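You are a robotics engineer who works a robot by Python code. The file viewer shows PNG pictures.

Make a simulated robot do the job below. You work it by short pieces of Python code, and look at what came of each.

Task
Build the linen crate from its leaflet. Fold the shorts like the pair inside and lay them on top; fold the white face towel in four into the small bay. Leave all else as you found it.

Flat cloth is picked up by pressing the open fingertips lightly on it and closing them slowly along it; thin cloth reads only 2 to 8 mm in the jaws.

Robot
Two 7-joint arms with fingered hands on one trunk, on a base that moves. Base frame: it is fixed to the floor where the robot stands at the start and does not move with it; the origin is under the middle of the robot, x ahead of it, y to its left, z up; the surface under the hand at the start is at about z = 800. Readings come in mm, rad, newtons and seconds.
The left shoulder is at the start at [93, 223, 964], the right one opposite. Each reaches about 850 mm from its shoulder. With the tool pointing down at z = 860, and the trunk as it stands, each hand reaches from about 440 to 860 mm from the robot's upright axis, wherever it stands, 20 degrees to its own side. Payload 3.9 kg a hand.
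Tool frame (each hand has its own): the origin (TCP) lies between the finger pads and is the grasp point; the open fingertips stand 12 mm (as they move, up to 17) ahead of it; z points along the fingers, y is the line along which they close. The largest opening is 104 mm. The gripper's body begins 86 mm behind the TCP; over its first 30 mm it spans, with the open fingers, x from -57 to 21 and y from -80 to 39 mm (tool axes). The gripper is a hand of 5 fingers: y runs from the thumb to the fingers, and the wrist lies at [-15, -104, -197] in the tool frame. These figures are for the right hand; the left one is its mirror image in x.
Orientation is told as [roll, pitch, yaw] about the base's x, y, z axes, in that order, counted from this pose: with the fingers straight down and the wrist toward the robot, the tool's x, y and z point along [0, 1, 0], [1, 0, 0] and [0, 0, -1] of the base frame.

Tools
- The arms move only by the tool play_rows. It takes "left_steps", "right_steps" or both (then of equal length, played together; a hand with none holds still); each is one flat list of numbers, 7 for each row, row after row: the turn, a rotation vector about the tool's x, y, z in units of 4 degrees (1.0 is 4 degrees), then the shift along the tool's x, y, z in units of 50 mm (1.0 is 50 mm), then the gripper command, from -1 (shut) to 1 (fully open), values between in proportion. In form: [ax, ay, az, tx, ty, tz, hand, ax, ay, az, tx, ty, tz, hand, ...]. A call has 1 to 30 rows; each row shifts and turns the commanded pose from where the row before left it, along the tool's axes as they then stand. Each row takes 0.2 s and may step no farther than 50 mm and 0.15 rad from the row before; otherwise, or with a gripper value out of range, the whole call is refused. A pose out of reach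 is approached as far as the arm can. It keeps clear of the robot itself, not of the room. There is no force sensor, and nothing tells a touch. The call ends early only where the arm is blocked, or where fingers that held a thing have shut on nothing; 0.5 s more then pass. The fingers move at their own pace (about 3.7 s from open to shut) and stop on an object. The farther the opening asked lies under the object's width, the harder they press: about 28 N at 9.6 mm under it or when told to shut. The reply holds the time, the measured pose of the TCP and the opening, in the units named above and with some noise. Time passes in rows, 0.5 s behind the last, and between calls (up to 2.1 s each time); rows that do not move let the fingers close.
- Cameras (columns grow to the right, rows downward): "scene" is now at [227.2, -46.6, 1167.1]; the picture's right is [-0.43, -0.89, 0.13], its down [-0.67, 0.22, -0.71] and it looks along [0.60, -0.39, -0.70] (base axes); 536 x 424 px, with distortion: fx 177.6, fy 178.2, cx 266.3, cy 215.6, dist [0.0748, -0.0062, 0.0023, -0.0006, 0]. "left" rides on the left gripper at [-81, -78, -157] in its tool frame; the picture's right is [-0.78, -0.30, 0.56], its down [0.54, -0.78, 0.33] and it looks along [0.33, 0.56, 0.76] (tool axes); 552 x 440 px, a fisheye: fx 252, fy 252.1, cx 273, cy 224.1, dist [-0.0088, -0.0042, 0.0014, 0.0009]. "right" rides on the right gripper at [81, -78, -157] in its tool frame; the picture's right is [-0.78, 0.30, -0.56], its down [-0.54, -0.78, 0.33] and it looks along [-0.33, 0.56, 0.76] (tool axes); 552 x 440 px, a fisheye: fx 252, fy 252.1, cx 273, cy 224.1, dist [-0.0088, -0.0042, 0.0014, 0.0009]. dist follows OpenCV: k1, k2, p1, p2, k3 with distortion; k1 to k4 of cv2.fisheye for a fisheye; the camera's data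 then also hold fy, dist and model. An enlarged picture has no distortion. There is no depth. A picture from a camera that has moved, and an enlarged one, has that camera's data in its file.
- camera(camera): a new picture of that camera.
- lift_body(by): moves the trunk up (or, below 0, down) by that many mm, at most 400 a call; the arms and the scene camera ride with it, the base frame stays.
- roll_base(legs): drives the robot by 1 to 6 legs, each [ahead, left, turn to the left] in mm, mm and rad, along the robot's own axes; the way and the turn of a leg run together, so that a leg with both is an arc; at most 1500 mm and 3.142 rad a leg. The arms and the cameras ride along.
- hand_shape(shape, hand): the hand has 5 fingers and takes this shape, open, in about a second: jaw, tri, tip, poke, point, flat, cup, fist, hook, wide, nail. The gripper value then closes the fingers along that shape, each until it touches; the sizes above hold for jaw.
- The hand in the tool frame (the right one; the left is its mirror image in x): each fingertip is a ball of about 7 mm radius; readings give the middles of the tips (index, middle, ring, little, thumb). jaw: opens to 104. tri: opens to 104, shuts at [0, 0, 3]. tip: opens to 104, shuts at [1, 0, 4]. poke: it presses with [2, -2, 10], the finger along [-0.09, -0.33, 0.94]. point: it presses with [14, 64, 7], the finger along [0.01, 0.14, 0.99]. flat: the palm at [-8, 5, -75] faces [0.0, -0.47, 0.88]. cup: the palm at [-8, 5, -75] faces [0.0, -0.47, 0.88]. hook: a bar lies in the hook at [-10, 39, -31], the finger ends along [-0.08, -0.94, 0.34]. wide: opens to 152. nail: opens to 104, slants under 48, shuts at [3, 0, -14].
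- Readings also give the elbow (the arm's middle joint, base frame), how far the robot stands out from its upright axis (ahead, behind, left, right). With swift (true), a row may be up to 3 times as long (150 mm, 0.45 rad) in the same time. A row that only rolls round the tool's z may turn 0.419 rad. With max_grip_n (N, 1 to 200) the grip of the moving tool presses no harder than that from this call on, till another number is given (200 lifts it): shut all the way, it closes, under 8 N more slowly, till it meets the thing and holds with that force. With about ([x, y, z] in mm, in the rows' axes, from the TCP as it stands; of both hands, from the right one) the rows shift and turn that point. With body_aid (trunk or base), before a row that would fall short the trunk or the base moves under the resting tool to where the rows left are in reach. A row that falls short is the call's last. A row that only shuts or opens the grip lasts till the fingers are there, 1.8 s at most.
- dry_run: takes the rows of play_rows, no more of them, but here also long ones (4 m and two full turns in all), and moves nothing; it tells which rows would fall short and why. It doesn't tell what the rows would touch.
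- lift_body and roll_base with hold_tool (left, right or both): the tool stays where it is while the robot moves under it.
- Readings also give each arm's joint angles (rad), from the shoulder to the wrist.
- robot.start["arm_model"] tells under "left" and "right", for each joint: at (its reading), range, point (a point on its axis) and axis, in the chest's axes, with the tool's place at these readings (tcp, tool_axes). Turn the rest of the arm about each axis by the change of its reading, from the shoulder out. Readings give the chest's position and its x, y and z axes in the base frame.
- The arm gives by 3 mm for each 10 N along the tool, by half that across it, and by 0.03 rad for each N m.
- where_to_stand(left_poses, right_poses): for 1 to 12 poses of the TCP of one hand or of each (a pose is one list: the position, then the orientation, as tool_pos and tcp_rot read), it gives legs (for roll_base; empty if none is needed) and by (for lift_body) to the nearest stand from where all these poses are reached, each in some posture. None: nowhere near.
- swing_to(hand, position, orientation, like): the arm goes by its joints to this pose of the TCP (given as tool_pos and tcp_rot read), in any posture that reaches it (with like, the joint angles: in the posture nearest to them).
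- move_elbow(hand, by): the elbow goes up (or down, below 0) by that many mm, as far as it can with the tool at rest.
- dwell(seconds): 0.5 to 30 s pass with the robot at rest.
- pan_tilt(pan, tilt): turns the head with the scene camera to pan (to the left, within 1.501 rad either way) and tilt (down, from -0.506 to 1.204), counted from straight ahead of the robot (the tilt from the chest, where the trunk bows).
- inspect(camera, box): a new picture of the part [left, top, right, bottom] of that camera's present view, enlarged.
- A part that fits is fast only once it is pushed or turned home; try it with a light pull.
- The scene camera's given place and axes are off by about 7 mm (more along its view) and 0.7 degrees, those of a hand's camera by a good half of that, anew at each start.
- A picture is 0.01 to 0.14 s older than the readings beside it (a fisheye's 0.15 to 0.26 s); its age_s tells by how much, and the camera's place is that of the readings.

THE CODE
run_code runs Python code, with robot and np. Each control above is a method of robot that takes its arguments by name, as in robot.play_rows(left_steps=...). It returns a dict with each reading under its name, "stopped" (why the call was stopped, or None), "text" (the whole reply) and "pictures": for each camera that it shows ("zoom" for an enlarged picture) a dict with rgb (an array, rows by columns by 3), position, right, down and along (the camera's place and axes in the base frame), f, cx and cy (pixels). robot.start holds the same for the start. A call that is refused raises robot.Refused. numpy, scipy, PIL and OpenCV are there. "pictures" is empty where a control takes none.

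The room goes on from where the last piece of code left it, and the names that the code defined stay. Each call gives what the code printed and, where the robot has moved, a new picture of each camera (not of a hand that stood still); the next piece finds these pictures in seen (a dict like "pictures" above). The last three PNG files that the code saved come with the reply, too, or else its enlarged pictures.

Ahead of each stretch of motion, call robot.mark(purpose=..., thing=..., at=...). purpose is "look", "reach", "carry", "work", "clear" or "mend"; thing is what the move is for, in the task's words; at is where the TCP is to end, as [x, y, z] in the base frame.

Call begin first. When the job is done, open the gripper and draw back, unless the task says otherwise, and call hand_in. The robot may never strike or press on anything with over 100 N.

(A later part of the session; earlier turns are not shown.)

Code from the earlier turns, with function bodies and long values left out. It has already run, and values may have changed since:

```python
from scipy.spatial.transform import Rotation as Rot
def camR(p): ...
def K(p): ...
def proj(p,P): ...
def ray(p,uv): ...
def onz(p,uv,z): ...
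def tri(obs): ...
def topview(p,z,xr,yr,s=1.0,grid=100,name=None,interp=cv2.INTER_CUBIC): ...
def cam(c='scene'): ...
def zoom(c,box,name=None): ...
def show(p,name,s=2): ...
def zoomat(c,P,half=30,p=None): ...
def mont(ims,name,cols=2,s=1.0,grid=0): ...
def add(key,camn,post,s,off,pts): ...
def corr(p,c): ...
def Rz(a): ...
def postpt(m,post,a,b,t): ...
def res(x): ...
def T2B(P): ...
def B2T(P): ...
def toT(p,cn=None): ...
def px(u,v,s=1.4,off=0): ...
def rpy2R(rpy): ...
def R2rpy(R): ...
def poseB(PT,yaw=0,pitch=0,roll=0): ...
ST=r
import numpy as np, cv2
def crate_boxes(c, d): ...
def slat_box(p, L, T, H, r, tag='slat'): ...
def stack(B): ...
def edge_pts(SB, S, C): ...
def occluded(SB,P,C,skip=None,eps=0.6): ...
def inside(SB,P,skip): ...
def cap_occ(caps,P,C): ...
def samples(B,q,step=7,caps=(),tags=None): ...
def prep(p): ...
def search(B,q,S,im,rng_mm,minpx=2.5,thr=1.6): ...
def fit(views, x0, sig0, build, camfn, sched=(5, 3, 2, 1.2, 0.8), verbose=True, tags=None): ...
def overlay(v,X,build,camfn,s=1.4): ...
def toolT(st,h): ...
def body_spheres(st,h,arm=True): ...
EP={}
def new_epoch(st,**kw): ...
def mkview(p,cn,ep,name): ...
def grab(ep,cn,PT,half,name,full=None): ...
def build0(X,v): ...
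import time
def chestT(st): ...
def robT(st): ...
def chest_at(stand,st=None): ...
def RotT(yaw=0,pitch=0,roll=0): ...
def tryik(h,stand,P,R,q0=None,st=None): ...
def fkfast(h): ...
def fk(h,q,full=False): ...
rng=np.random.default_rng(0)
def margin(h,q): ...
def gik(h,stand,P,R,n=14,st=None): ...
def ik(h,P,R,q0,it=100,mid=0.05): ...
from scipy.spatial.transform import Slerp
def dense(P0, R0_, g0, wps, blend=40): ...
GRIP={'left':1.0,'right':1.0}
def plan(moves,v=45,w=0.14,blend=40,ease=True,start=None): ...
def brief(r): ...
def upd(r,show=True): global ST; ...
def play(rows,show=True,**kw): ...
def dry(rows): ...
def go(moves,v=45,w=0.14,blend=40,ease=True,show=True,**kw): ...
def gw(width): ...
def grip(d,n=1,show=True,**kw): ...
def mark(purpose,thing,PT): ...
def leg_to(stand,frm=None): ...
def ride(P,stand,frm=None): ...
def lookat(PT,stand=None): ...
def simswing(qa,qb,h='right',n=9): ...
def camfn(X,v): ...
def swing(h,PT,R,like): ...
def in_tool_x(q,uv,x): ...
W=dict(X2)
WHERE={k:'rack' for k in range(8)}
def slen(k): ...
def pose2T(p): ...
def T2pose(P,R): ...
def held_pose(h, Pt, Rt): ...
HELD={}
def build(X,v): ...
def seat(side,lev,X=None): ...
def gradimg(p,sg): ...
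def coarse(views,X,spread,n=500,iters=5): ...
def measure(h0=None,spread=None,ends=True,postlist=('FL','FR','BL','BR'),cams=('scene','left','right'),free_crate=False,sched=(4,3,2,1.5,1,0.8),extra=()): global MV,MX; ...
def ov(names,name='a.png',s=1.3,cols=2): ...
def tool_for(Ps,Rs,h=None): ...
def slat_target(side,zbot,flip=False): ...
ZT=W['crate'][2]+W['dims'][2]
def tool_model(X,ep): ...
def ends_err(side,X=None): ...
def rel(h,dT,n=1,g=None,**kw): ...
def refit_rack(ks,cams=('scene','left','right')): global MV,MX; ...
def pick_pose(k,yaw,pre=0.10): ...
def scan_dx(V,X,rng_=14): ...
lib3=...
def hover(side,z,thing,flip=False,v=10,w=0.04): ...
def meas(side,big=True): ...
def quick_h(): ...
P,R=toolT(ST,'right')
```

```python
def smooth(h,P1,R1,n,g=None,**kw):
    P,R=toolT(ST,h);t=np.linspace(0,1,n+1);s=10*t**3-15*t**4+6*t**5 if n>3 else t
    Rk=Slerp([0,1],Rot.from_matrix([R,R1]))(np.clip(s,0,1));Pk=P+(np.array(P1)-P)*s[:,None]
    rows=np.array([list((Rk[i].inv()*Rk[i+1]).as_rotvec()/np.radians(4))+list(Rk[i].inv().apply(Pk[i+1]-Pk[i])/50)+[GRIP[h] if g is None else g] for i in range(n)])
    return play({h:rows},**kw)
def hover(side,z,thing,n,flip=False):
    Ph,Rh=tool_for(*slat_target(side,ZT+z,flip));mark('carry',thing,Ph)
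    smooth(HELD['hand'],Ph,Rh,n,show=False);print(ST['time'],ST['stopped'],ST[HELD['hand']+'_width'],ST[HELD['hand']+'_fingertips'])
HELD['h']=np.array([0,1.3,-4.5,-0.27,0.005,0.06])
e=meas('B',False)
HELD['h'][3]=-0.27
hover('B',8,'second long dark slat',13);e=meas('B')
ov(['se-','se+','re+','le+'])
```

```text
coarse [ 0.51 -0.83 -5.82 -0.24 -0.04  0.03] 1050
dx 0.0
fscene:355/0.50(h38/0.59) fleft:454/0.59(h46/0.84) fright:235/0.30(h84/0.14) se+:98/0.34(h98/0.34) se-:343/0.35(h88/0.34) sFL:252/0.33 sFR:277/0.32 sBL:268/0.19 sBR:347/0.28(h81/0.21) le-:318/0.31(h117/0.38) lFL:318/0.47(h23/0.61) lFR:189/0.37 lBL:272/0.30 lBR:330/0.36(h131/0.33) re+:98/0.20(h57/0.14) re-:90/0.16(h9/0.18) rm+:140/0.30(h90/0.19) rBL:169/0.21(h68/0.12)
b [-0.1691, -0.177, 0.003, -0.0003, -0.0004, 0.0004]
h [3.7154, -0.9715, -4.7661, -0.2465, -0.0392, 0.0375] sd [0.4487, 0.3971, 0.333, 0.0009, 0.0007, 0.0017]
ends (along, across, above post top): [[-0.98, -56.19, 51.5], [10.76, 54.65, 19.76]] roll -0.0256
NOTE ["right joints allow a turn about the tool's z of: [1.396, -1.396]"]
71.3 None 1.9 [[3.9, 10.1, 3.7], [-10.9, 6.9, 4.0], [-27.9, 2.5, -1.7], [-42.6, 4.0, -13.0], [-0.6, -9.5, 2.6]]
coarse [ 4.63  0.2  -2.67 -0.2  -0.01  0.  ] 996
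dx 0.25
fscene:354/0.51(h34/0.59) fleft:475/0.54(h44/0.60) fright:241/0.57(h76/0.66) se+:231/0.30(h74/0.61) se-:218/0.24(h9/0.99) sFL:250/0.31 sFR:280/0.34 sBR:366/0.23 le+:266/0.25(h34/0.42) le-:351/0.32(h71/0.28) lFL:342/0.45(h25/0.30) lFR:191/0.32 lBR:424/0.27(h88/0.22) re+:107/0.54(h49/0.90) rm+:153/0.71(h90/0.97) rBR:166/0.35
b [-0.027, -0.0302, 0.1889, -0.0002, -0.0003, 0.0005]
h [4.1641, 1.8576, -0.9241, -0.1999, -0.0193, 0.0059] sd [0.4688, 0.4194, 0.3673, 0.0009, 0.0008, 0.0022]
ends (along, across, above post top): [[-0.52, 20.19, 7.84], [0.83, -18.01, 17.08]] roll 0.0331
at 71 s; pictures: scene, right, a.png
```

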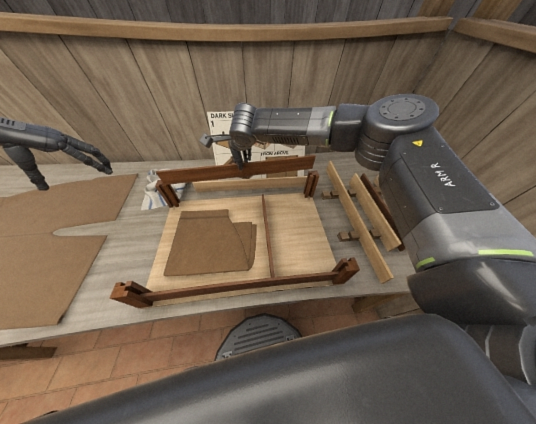

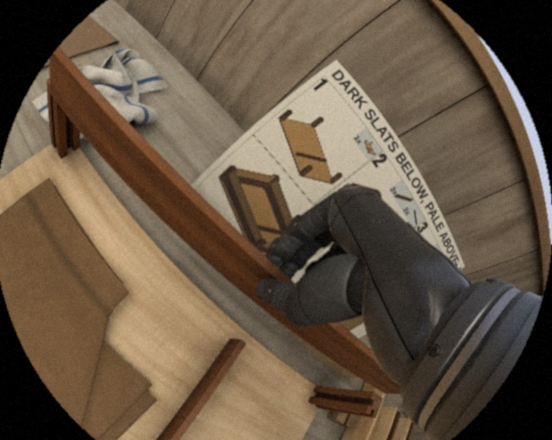

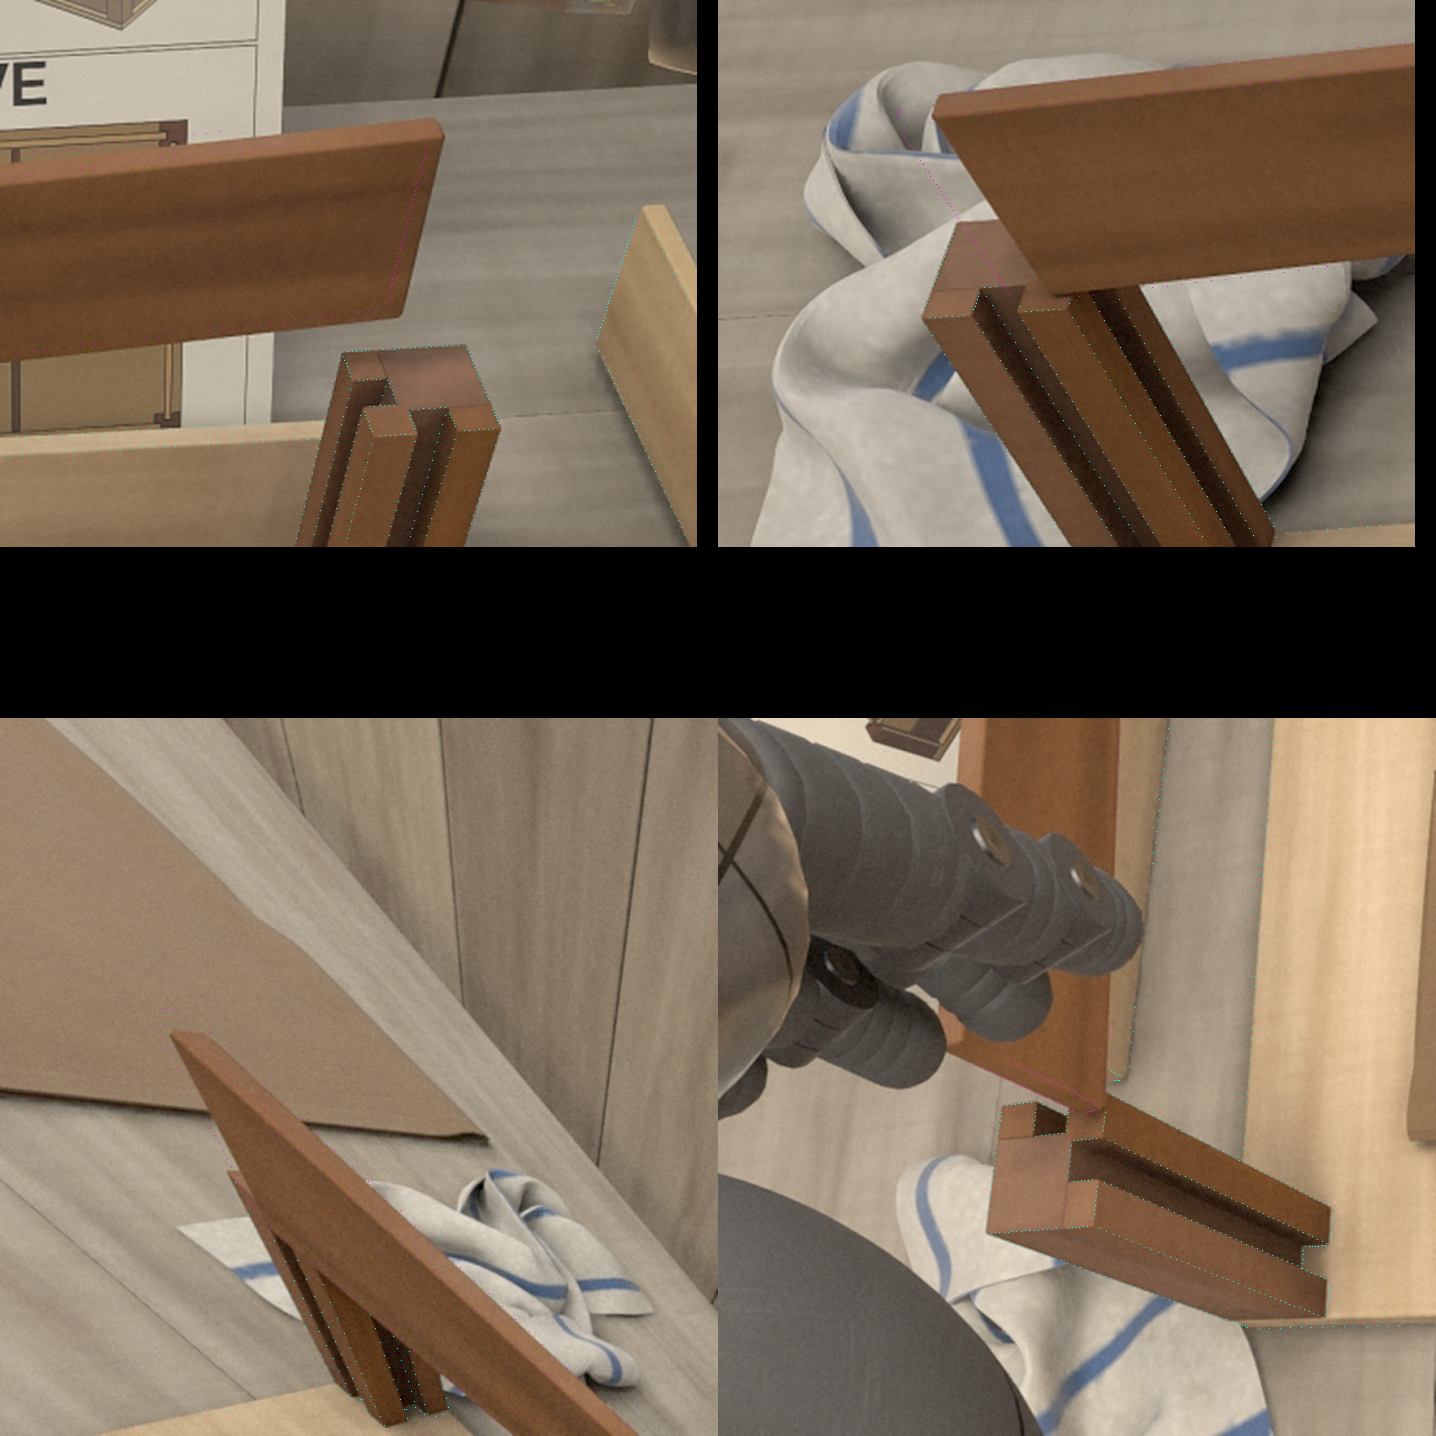

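```python
mark('mend','second long dark slat',toolT(ST,'right')[0])
r=rel('right',[0,0,6],2,max_grip_n=12,show=False);print(r['stopped'],ST['time'],ST['right_width'],ST['right_fingertips'],quick_h())
for i in range(4):
    r=upd(robot.dwell(seconds=0.6),False);print(r['time'],r['right_width'],r['right_fingertips'],quick_h())
```

```text
NOTE ["right joints allow a turn about the tool's z of: [1.396, -1.396]"]
None 72.2 2.1 [[6.6, 10.5, 3.4], [-10.9, 7.9, 5.0], [-27.6, 4.9, -1.7], [-42.5, 7.0, -13.3], [-1.9, -11.1, 3.6]] [592.58  -0.1    0.08   0.  ]
72.8 3.4 [[7.4, 9.3, 4.4], [-10.6, 9.3, 5.1], [-28.2, 6.9, -2.0], [-42.2, 6.7, -11.4], [-1.9, -11.1, 3.6]] [615.39  -0.12   0.02   0.  ]
73.4 3.8 [[5.8, 10.0, 3.9], [-10.6, 9.3, 5.1], [-26.4, 7.0, -2.5], [-42.2, 6.7, -11.4], [-2.6, -10.3, 2.9]] [603.79  -0.12   0.04   0.  ]
74.0 3.6 [[7.2, 10.2, 4.6], [-10.6, 9.3, 5.1], [-26.4, 7.0, -2.5], [-42.2, 6.7, -11.4], [-2.6, -10.3, 2.9]] [603.8   -0.13   0.04   0.  ]
74.6 3.6 [[5.9, 10.1, 4.9], [-11.6, 9.4, 3.7], [-26.4, 7.0, -2.5], [-42.2, 6.7, -11.4], [-1.7, -9.8, 2.7]] [608.1   -0.13   0.04   0.  ]
at 75 s; pictures: scene, right
```

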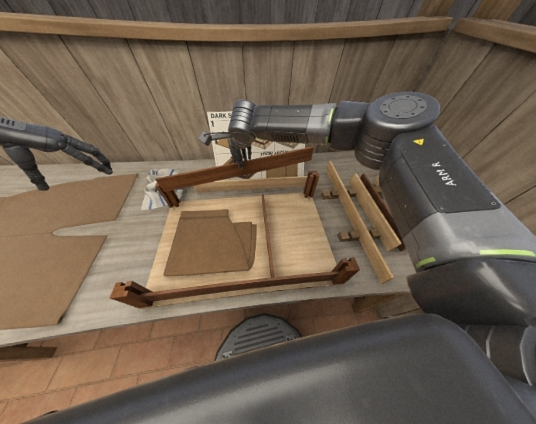

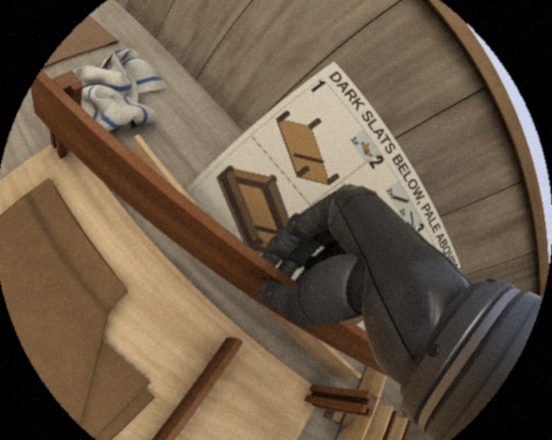

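```python
def meas(side,big=True):
    h=HELD['h'].copy()
    if big:
        qh=quick_h();h=np.array([h[0],1.3,-4.5,qh[1],qh[2],qh[3]])
    measure(h0=h,spread=[2,1,1.5,.012,.015,.03],sched=(5,3,2,1.5));return ends_err(side)
HELD['h'][0]=-2
e=meas('B');ov(['se-','se+','re+','le+'])
```

```text
coarse [ 0.94  0.3  -3.7  -0.11  0.02 -0.  ] 999
dx 0.0
fscene:343/0.49(h33/0.59) fleft:480/0.57(h44/0.62) fright:237/0.35(h72/0.20) se+:250/0.20(h92/0.29) se-:155/0.46(h51/0.48) sFL:251/0.31 sFR:279/0.33 sBR:372/0.28(h9/0.12) le+:298/0.29(h47/0.26) le-:284/0.24(h42/0.09) lFL:353/0.46(h25/0.41) lFR:191/0.34 lBR:388/0.29(h47/0.23) re+:99/0.27(h52/0.22) rm+:154/0.31(h85/0.20) rBR:188/0.38
b [-0.1792, -0.254, 0.0411, -0.0001, -0.0004, 0.0005]
h [0.3334, -0.2355, -4.5512, -0.1069, 0.0114, 0.0003] sd [0.4421, 0.4145, 0.3577, 0.0008, 0.0008, 0.0019]
ends (along, across, above post top): [[-9.66, 43.07, -2.27], [-1.46, -47.22, 31.88]] roll 0.0385
at 75 s; pictures: a.png
```

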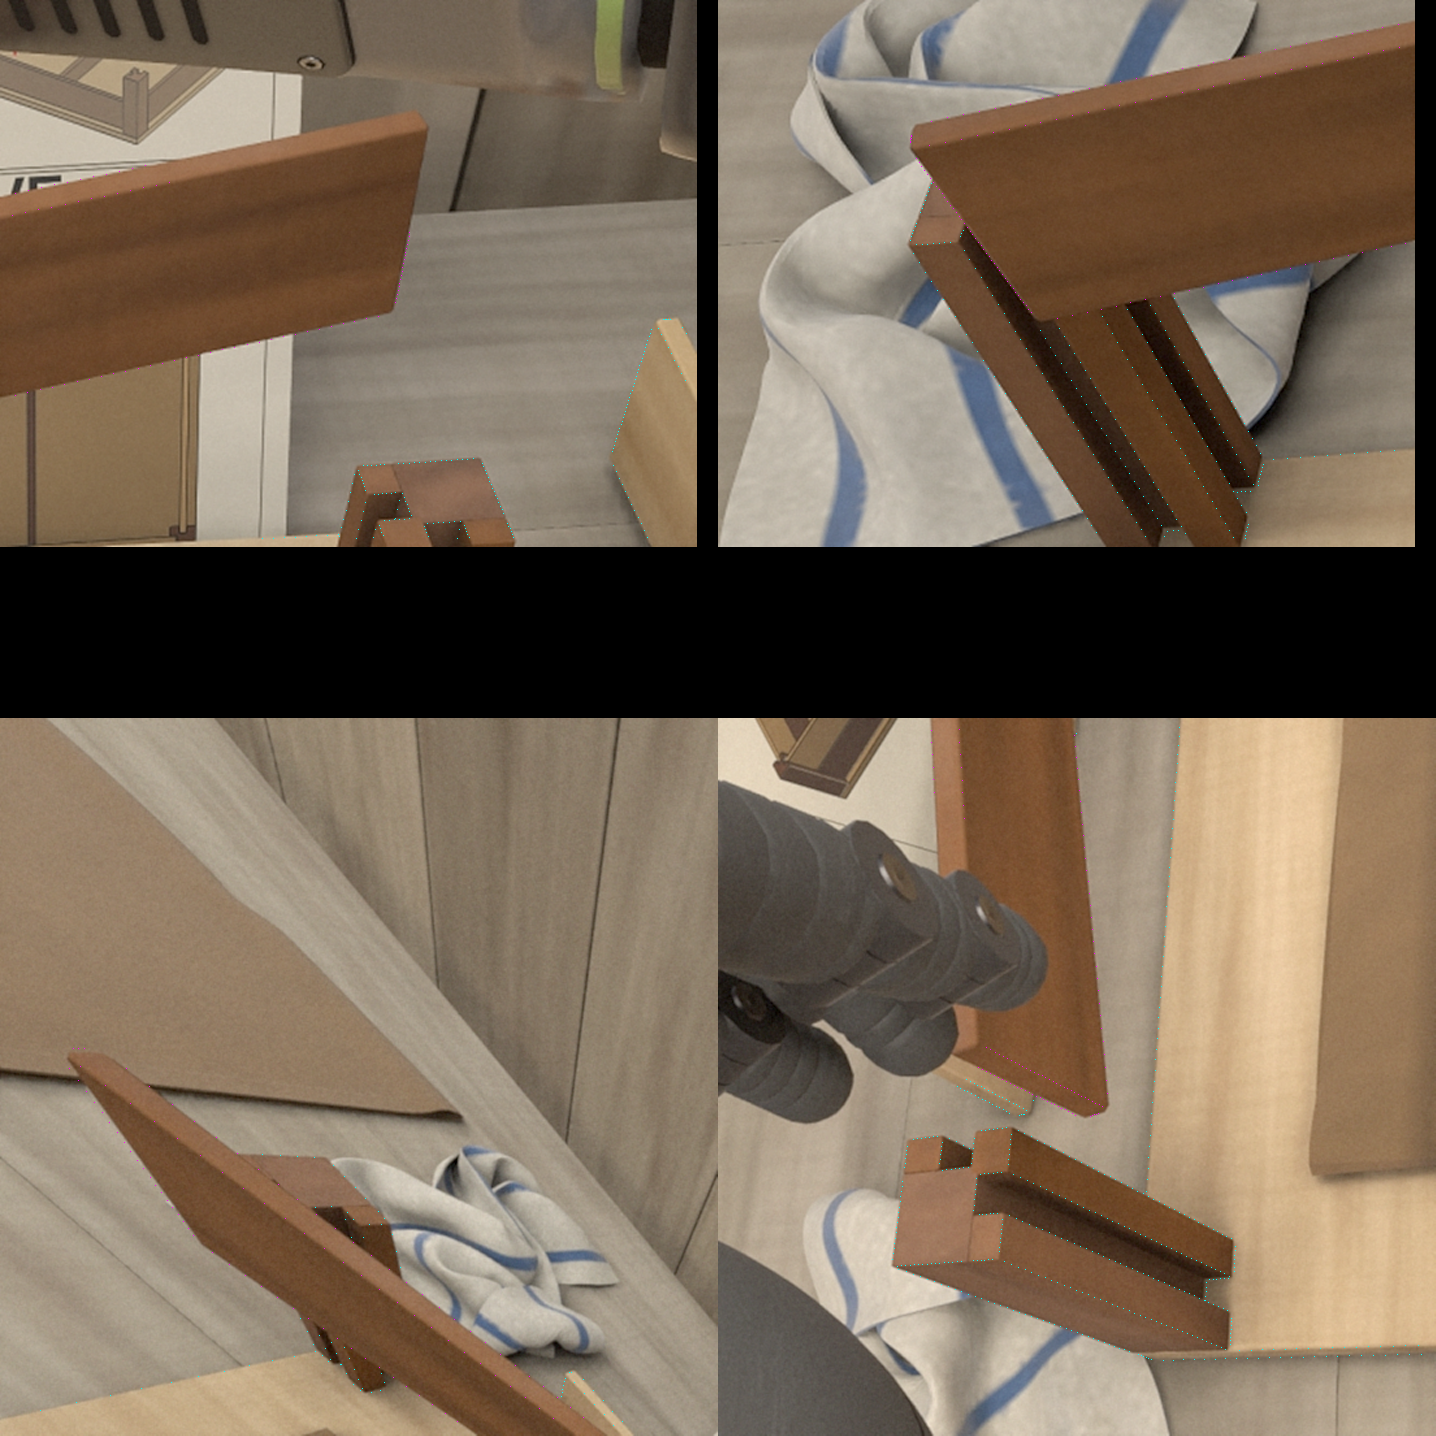

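```python
hover('B',13,'second long dark slat',10);e=meas('B')
ov(['se-','se+','re+','le+'],s=1)
```

```text
NOTE ["right joints allow a turn about the tool's z of: [1.222, -1.571]"]
76.8 None 2.7 [[5.9, 10.1, 4.9], [-10.9, 9.3, 5.0], [-26.4, 7.0, -2.5], [-42.2, 6.7, -11.4], [-0.3, -9.6, 3.0]]
coarse [ 1.52  0.87 -4.05 -0.17  0.06  0.02] 941
dx -0.25
fscene:358/0.49(h38/0.69) fleft:463/0.58(h44/1.05) fright:205/0.67(h74/1.21) se+:225/0.55(h89/0.43) se-:335/0.34(h83/1.00) sFL:247/0.34 sFR:280/0.37 sBR:380/0.25(h39/0.27) le+:244/0.30(h8/1.94) le-:309/0.38(h71/0.41) lFL:325/0.46(h25/1.07) lFR:188/0.35 lBR:338/0.41(h79/0.42) re+:108/0.32(h33/1.15) re-:66/0.23 rm+:125/0.88(h86/1.30)
b [-0.1852, -0.058, -0.0128, -0.0003, -0.0003, 0.0006]
h [6.3177, 2.6655, -1.9588, -0.1684, 0.0394, 0.0078] sd [0.481, 0.4209, 0.3675, 0.0011, 0.0009, 0.0027]
ends (along, across, above post top): [[4.07, -10.9, 9.03], [5.0, 18.89, 22.24]] roll -0.0064
at 77 s; pictures: scene, right, a.png
```

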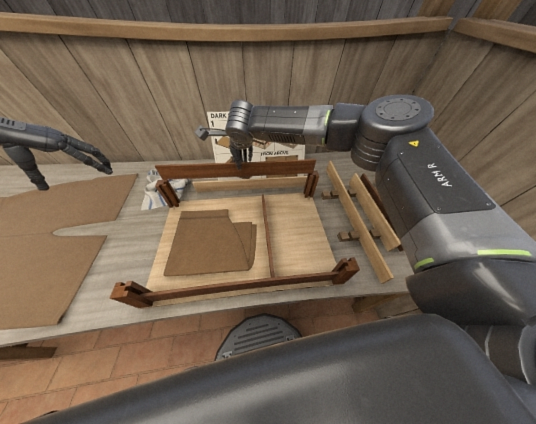

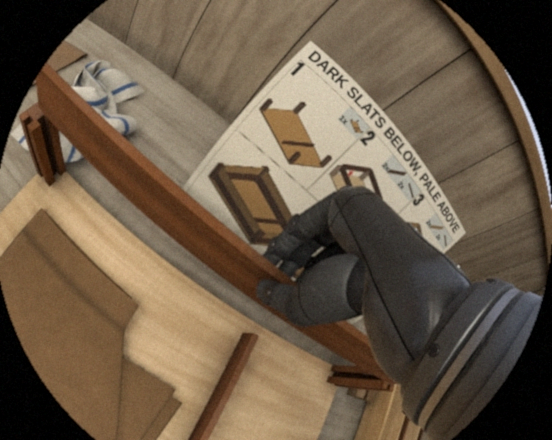

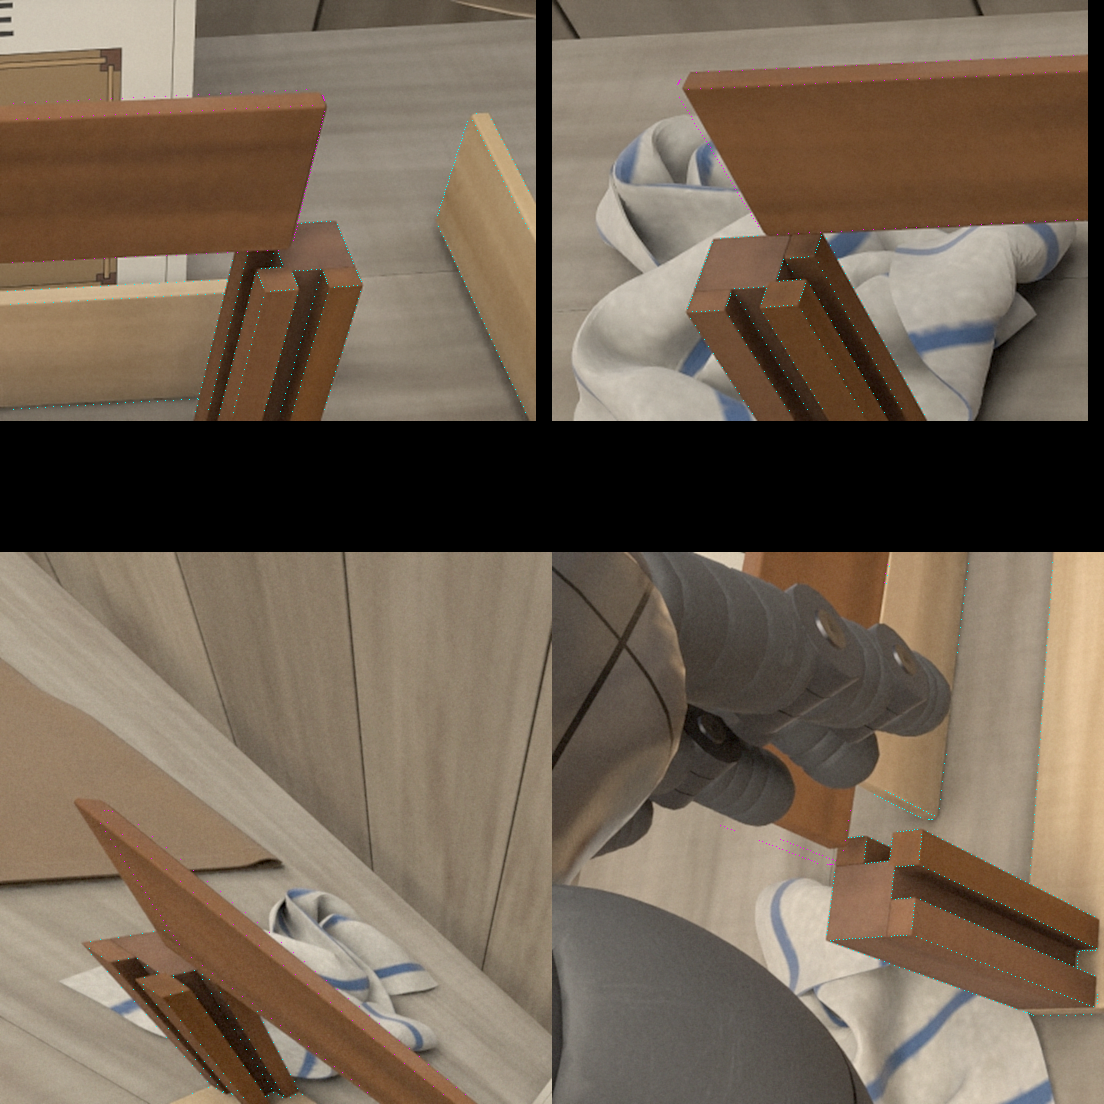

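```python
Pr,Rr=toolT(ST,'right');print(Pr)
GL=np.array([Pr[0]+1,88,Pr[2]-5]);RL=RotT(-0.13)
mark('reach','second long dark slat',GL)
rows,_=plan({'left':[(GL+[-5,15,70],RL,gw(70)),(GL,None,gw(62))]},v=[40,22],blend=30)
dry(rows);r=play(rows)
print(quick_h())
z=zoomat('scene',T2B([790,60,1040]),45);show(z,'a.png',1.6)
```

```text
[ 791.54 -120.75  999.4 ]
DRY 12 every row is in reach
left fingertips at the last pose, as now bent (base frame): [[822.0, -224.0, 992.0], [831.0, -210.0, 991.0], [840.0, -195.0, 995.0], [844.0, -181.0, 1014.0], [721.0, -165.0, 993.0]]
NOTE ["left joints allow a turn about the tool's z of: [1.047, -1.745]"]
t=80.5 stop=None rob=[163.611, -151.637, 0.097]
 l P=[791.7, 87.5, 995.8] rpy=[-0.003, 0.0, -0.133] w=60.9 q=[1.79, 0.57, -1.96, 1.28, 1.45, -0.78, 0.61] el=[426.0, 257.0, 1256.0]
 r P=[791.6, -120.5, 999.5] rpy=[0.016, -0.005, 0.117] w=3.8 q=[1.7, 0.26, -1.79, 1.27, 1.14, -1.08, 1.17] el=[529.0, -407.0, 1240.0]
[595.37  -0.16   0.04   0.  ]
at 80 s; pictures: scene, left, a.png
```

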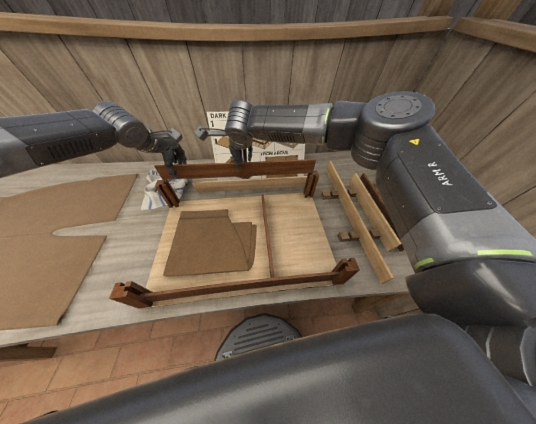

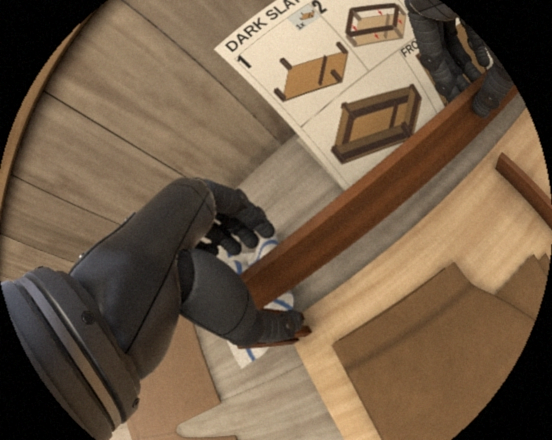

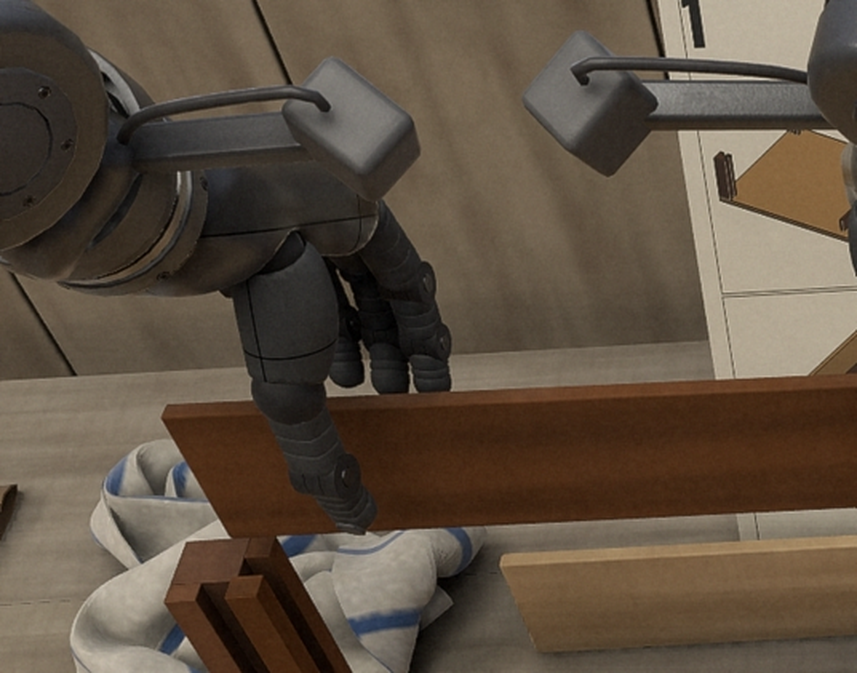

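```python
HELD['h'][0]=0
e=meas('B')
mark('reach','second long dark slat',GL)
r=grip({'left':-1},2,max_grip_n=12);print(r['left_fingertips'],r['right_fingertips'])
e=meas('B');ov(['se-','se+','re+','le-'],s=1)
```

```text
coarse [ 0.26  0.04 -4.57 -0.15  0.03  0.01] 1194
dx 0.0
fscene:362/0.48(h36/0.60) fleft:112/0.42(h61/0.44) fright:185/0.30(h75/0.19) se+:209/0.37(h72/0.25) se-:338/0.27(h92/0.18) sFL:250/0.36 sFR:279/0.35 le+:70/0.35(h36/0.54) re+:77/0.27(h45/0.24) rm+:136/0.15(h92/0.13)
b [0.0937, -0.1872, -0.0483, -0.0001, -0.0001, -0.0003]
h [0.6482, -0.1377, -4.9908, -0.1377, 0.0158, 0.009] sd [0.5758, 0.4265, 0.3974, 0.0014, 0.0014, 0.0021]
ends (along, across, above post top): [[0.12, -6.13, 12.73], [0.26, 6.52, 12.37]] roll -0.006
NOTE ["left joints allow a turn about the tool's z of: [1.047, -1.745]"]
t=83.5 stop=None rob=[163.611, -151.637, 0.097]
 l P=[792.0, 87.6, 995.2] rpy=[-0.003, 0.0, -0.133] w=2.5 q=[1.78, 0.56, -1.96, 1.28, 1.45, -0.78, 0.61] el=[426.0, 257.0, 1256.0]
 r P=[791.6, -120.7, 999.6] rpy=[0.014, -0.004, 0.111] w=3.6 q=[1.71, 0.26, -1.79, 1.27, 1.14, -1.09, 1.17] el=[528.0, -406.0, 1240.0]
[[-7.2, 6.2, 4.7], [10.6, 4.6, 3.6], [28.5, 1.7, -0.1], [42.6, 1.5, -12.3], [-1.3, -12.3, 2.8]] [[5.9, 10.1, 4.9], [-10.3, 9.4, 4.0], [-26.4, 7.0, -2.5], [-42.2, 6.7, -11.4], [-0.3, -9.6, 3.0]]
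coarse [ 0.81  1.03 -3.33 -0.13  0.08  0.02] 966
dx -0.25
fscene:362/0.49(h35/0.96) fleft:144/0.53(h57/0.63) fright:178/0.37(h61/0.36) se+:183/0.53(h37/1.12) se-:260/0.31(h30/0.83) sFL:254/0.35 sFR:278/0.31 sBR:375/0.27(h10/0.64) le+:204/0.24(h24/0.80) re+:85/0.24(h25/0.29) re-:67/0.17 rm+:134/0.24(h89/0.21)
b [0.079, -0.1617, -0.0102, -0.0002, -0.0001, 0.0002]
h [3.73, 0.3127, -2.6635, -0.1104, 0.0592, 0.0257] sd [0.6117, 0.4461, 0.492, 0.0019, 0.0022, 0.0028]
ends (along, across, above post top): [[0.87, 1.52, 2.23], [1.45, 1.8, 27.98]] roll -0.0231
at 84 s; pictures: scene, left, a.png
```

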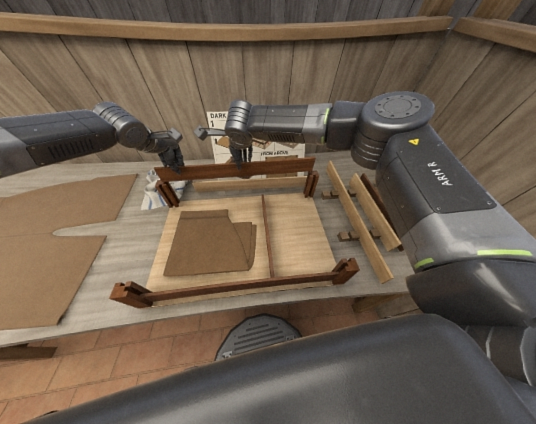

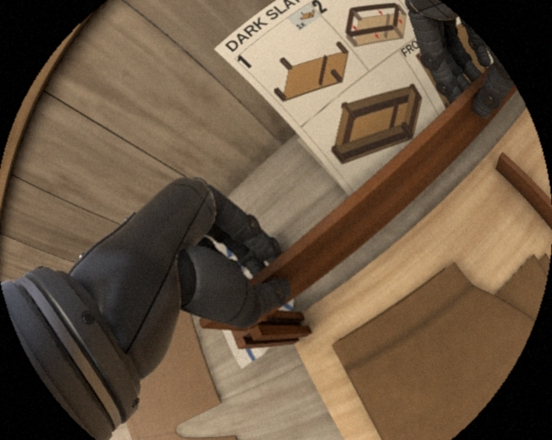

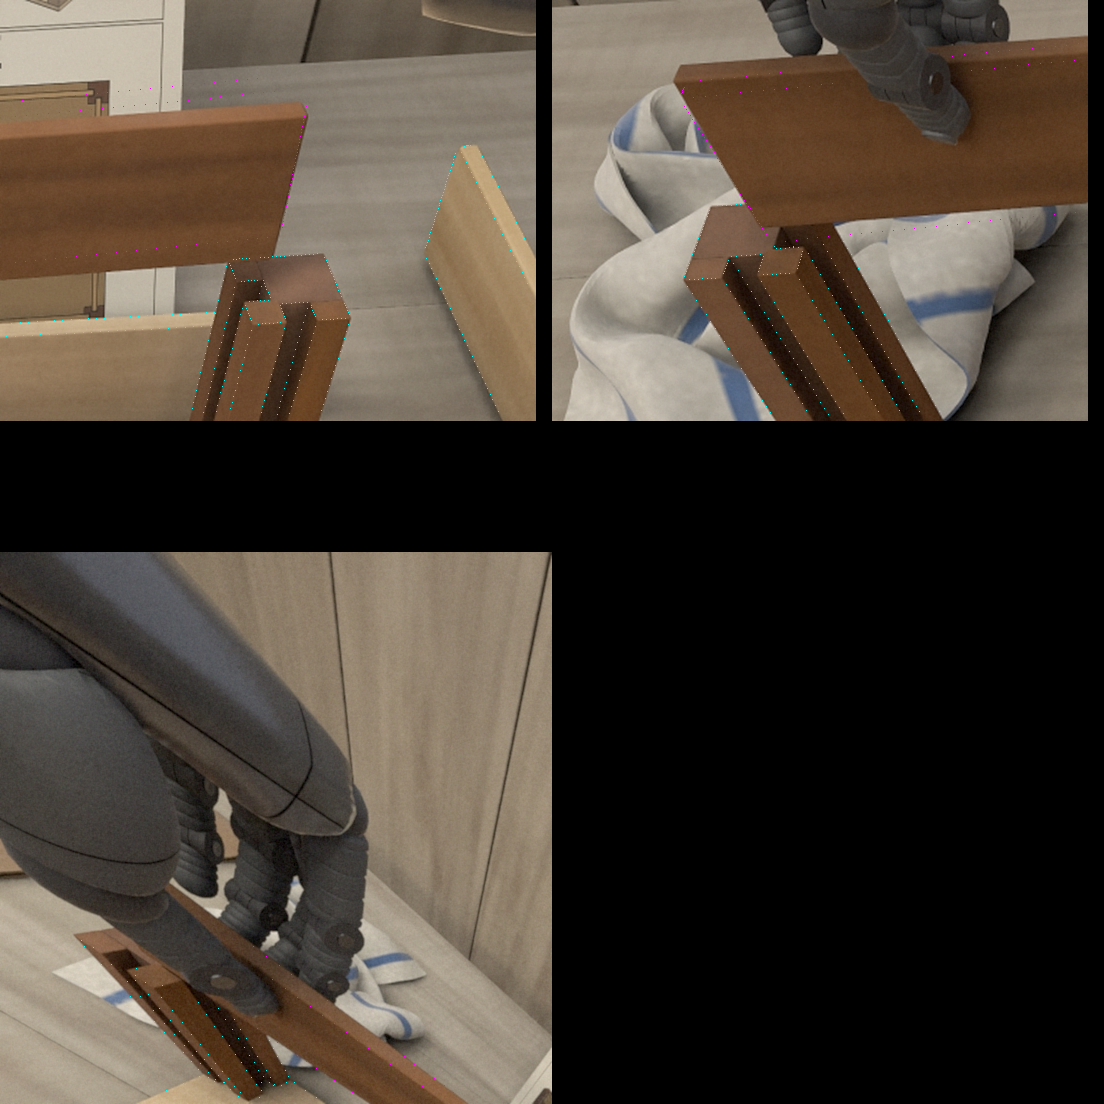

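```python
def held_score_setup(V,X,h,sg):
    k=[k for k in WHERE if WHERE[k]=='held'][0];s=X['sl'];hf=np.array([[slen(k)/2,s[2]/2,s[3]/2]]);Pt,Rt=tool_model(X,V[0]['ep'])
    Y=dict(X);Y['h']=h;D=[]
    for v in V:
        q=camfn(Y,v);S=samples(build(Y,v),q,step=6,caps=v['caps'],tags=['held'])
        if len(S[0]):
            S[0]=S[0]*0;dist=np.linalg.norm(q['position']-Pt);sp=float(np.clip(round(sg*q['f']/max(dist,300)*2)/2,0.9,6))
            D.append((q,S,gradimg(v['p'],sp),np.where(S[1]==0,1.0,1.0)))
    def score(hh):
        P,R=held_pose(hh,Pt,Rt);SB=(P[None],R[None],hf,np.array([s[4]]));t=0
        for q,S,(gx,gy),w in D:
            E,e=edge_pts(SB,S,q['position'])[:2];uv=proj(q,np.r_[E,E+e]);n=len(E);du=uv[n:]-uv[:n];uv=uv[:n];du/=np.linalg.norm(du,axis=1,keepdims=True)+1e-9
            i=np.clip(np.round(uv[:,1]).astype(int),0,gx.shape[0]-1);j=np.clip(np.round(uv[:,0]).astype(int),0,gx.shape[1]-1)
            a=np.linalg.norm(-gx[i,j]*du[:,1:2]+gy[i,j]*du[:,0:1],axis=1);b=np.linalg.norm(gx[i,j]*du[:,0:1]+gy[i,j]*du[:,1:2],axis=1)
            t+=(w*np.sqrt(np.clip(a-2*b,0,40))).sum()
        return t
    return score
def refine_held(V,X,sp=(3,1,1.5,.02,.025,.03)):
    h=X['h'].copy();C=np.diag(np.array(sp,float)**2)
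    for sg in (3,3,2,2,1.3,1.3,0.8):
        sc=held_score_setup(V,X,h,sg);Z=rng.multivariate_normal(h,C,160);Z[0]=h;f=np.array([sc(z) for z in Z]);o=np.argsort(-f)[:16]
        w=np.log(17)-np.log(np.arange(1,17));w/=w.sum();hn=w@Z[o];C=0.75*((Z[o]-hn).T*w)@(Z[o]-hn)*1.5+0.15*C;h=hn
    return h,sc(h)
lib3=lib3.replace("X0_['h'],d=scan_dx(V,X,DXR[0]);print('dx',d)","""X1_=dict(X);X1_['h']=X0_['h'];cands=[X['h'],refine_held(V,X1_)[0]]
        cands.append(scan_dx(V,X,DXR[0])[0]);X1_['h']=cands[1];cands.append(scan_dx(V,X1_,DXR[0])[0]);scs=[]
        for i,c in enumerate(cands):
            X1_['h']=c;cands[i]=fit(V,X1_,{'h':S['h']},build,camfn,sched=(2,1),verbose=False,tags=['held'])[0]['h'];scs.append(held_score_setup(V,X,cands[i],0.6)(cands[i]))
        X0_['h']=cands[int(np.argmax(scs))];print('scores',np.round(scs))""")
lib3=lib3.replace("if spread is not None: X['h'],sc=coarse(V,X,spread);print('coarse',X['h'].round(3),round(sc))","if spread is not None: X['h'],sc=refine_held(V,X,spread)")
exec(lib3)
def meas(side,big=False):
    h=HELD['h'].copy()
    if big:
        qh=quick_h();h=np.array([h[0],0.5,-4.5,qh[1],0.5*(qh[2]+0.01),qh[3]])
    measure(h0=h,spread=[1.5,1,1,.02,.02,.03] if big else None,sched=(4,2,1.5));return ends_err(side)
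HELD['h']=np.array([0.6,0,-5,-0.105,0.016,0.01])
t=time.time();e=meas('B');print(time.time()-t);ov(['se-','se+','re+','le+'],s=1)
```

```text
scores [2532. 2532. 2532. 2532.]
fscene:363/0.46(h37/0.49) fleft:141/0.16(h55/0.10) fright:182/0.32(h63/0.23) se+:209/0.27(h75/0.31) se-:342/0.24(h95/0.19) sFL:252/0.39 sFR:280/0.33 re+:78/0.21(h24/0.11) rm+:137/0.26(h85/0.21)
b [-0.1239, -0.1438, -0.0344, -0.0003, -0.0001, 0.0007]
h [0.1942, -0.0377, -5.1158, -0.0947, 0.017, 0.0136] sd [0.5839, 0.4205, 0.4018, 0.0016, 0.0015, 0.0023]
ends (along, across, above post top): [[-0.42, 5.1, 11.66], [-0.35, -3.93, 13.37]] roll -0.0108
6.561702013015747
at 84 s; pictures: a.png
```

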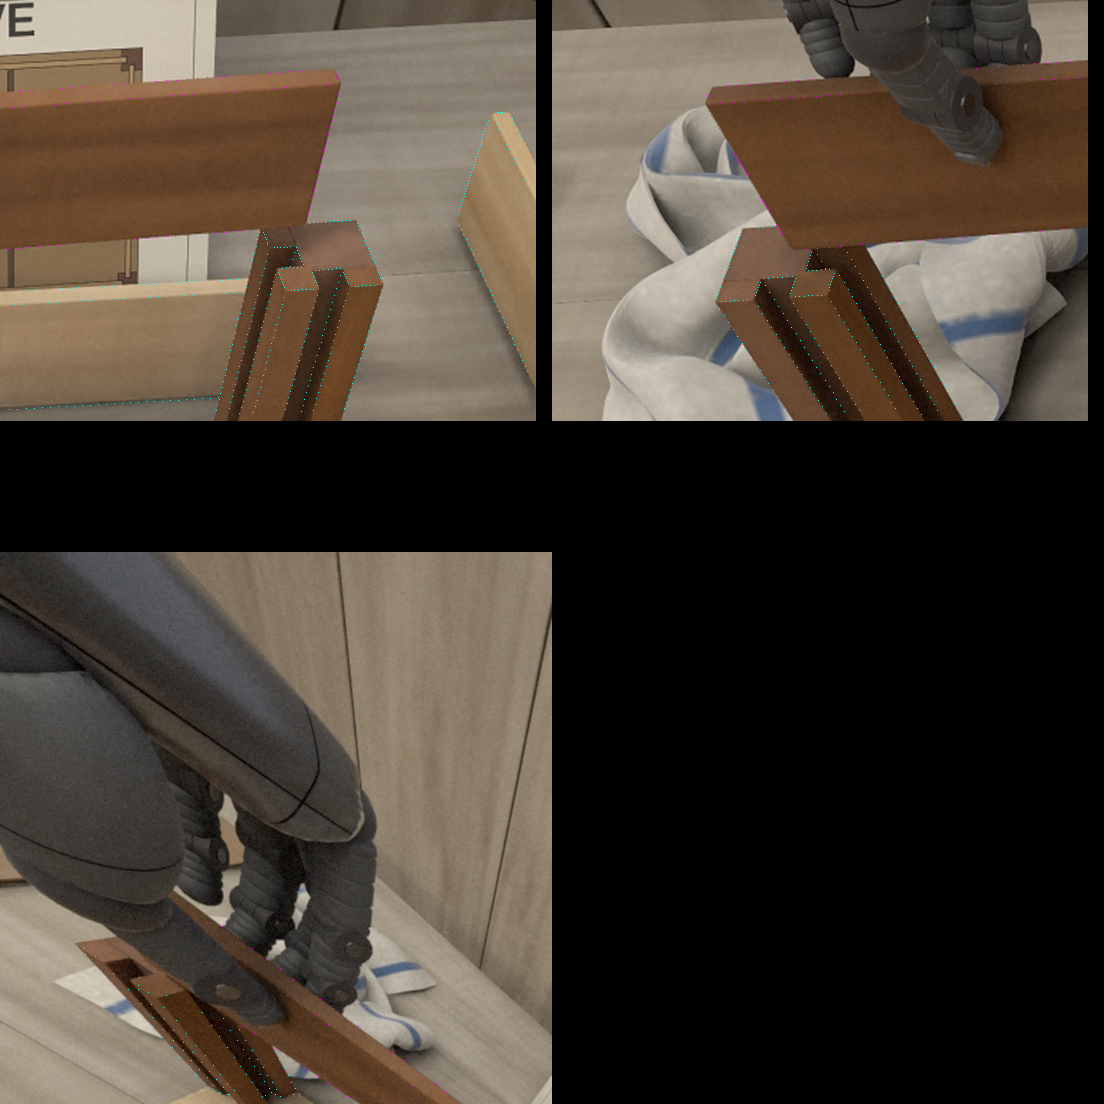

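```python
def move_slat(side,z,n,hands,flip=False,purpose='carry',thing='slat',then=None,**kw):
    Pc,Rc_=held_pose(HELD['h'],*tool_model(MX,max(EP)));Pd,Rd=slat_target(side,z,flip);D=Rd@Rc_.T;rows={}
    t=np.linspace(0,1,n+1);s=10*t**3-15*t**4+6*t**5 if n>3 else t
    for h in hands:
        P,R=toolT(ST,h);P1=Pd+D@(P-Pc);R1=D@R
        Rk=Slerp([0,1],Rot.from_matrix([R,R1]))(np.clip(s,0,1));Pk=P+(P1-P)*s[:,None]
        rw=[list((Rk[i].inv()*Rk[i+1]).as_rotvec()/np.radians(4))+list(Rk[i].inv().apply(Pk[i+1]-Pk[i])/50)+[GRIP[h]] for i in range(n)]
        for dz in (then or []): rw.append([0,0,0]+list(R1.T@[0,0,dz/50])+[GRIP[h]])
        rows[h]=np.array(rw)
        if h==HELD['hand']: mark(purpose,thing,P1+[0,0,sum(then or [0])])
    r=play(rows,False,**kw);print(r['time'],r['stopped'],[(h,r[h+'_width'],toolT(r,h)[0].round(1).tolist()) for h in hands]);return r
BOTH=('right','left')
move_slat('B',ZT+3,4,BOTH,thing='second long dark slat');e=meas('B');ov(['se-','se+','re+','le+'],s=1)
```

```text
NOTE ["left joints allow a turn about the tool's z of: [1.047, -1.745]", "right joints allow a turn about the tool's z of: [1.222, -1.571]"]
84.8 None [('right', 2.9, [791.8, -120.6, 989.8]), ('left', 2.5, [795.5, 88.0, 986.3])]
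scores [2588. 2588. 2588. 2588.]
fscene:350/0.47(h36/0.47) fleft:143/0.43(h57/0.43) fright:171/0.23(h62/0.16) se+:225/0.18(h74/0.26) se-:335/0.26(h92/0.24) sFL:251/0.33 sFR:278/0.34 le+:194/0.18(h18/0.96) re+:87/0.28(h24/0.16) rm+:132/0.27(h85/0.28)
b [0.0863, 0.1437, -0.0574, -0.0002, -0.0001, 0.0001]
h [0.6507, 0.1413, -5.2775, -0.0973, 0.0167, 0.0178] sd [0.5619, 0.4159, 0.3956, 0.0016, 0.0015, 0.0022]
ends (along, across, above post top): [[0.49, -0.06, 2.85], [0.5, 0.7, 2.24]] roll -0.0094
at 85 s; pictures: scene, right, left, a.png
```

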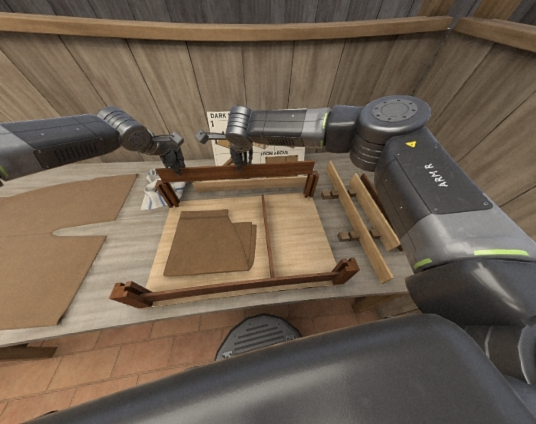

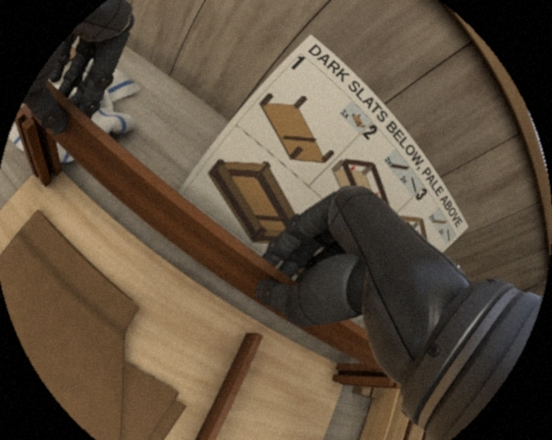

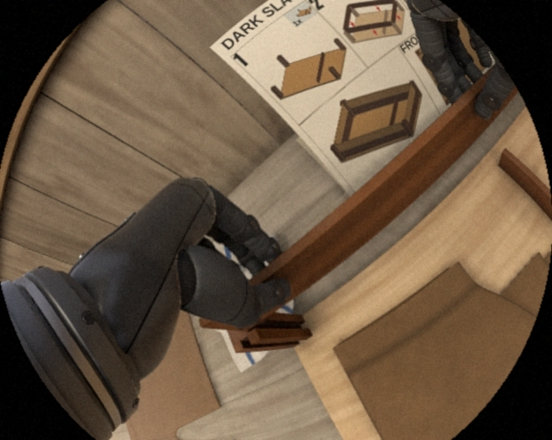

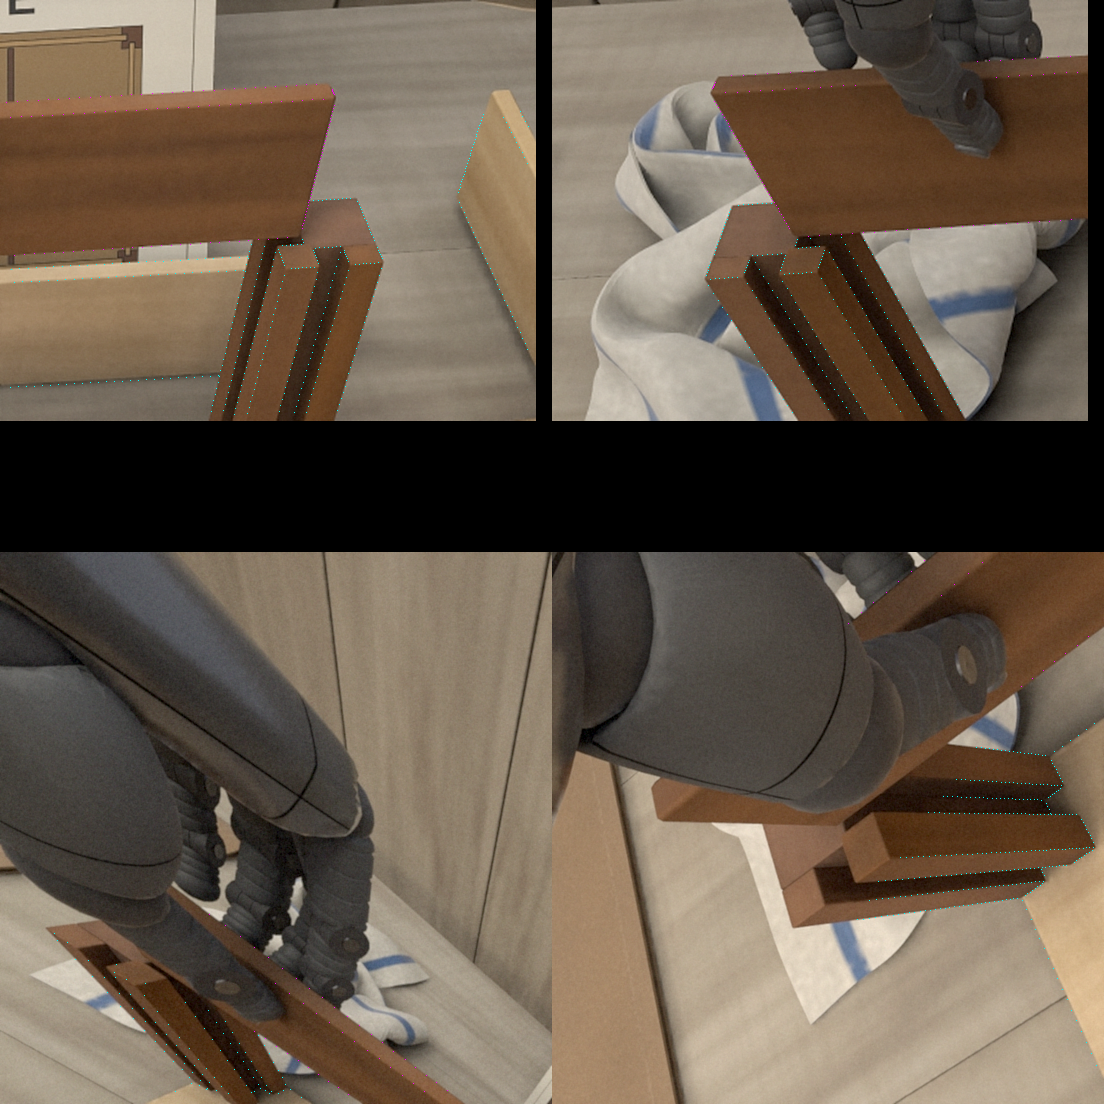

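```python
move_slat('B',ZT+1,1,BOTH,purpose='work',thing='second long dark slat',then=[-3,-4,-5]);e=meas('B');ov(['se-','se+','re+','le+'],s=1)
```

```text
NOTE ["left joints allow a turn about the tool's z of: [1.047, -1.745]", "right joints allow a turn about the tool's z of: [1.222, -1.571]"]
86.1 None [('right', 2.9, [791.2, -120.8, 976.1]), ('left', 1.1, [795.1, 87.5, 972.8])]
scores [2506. 2507. 2506. 2507.]
fscene:333/0.46(h36/0.50) fleft:143/0.44(h54/0.42) fright:173/0.29(h62/0.19) se+:251/0.20(h72/0.39) se-:300/0.19(h84/0.17) sFL:252/0.34 sFR:278/0.33 le+:184/0.16(h19/0.58) re+:85/0.36(h24/0.23) rm+:140/0.40(h83/0.20)
b [0.1445, -0.105, 0.0028, -0.0002, -0.0002, -0.0]
h [0.0094, -0.3785, -5.6714, -0.0918, 0.0082, 0.003] sd [0.5646, 0.4261, 0.412, 0.0016, 0.0016, 0.0022]
ends (along, across, above post top): [[-0.23, 0.97, -9.38], [-0.2, -2.58, -13.56]] roll 0.0148
at 86 s; pictures: scene, right, left, a.png
```

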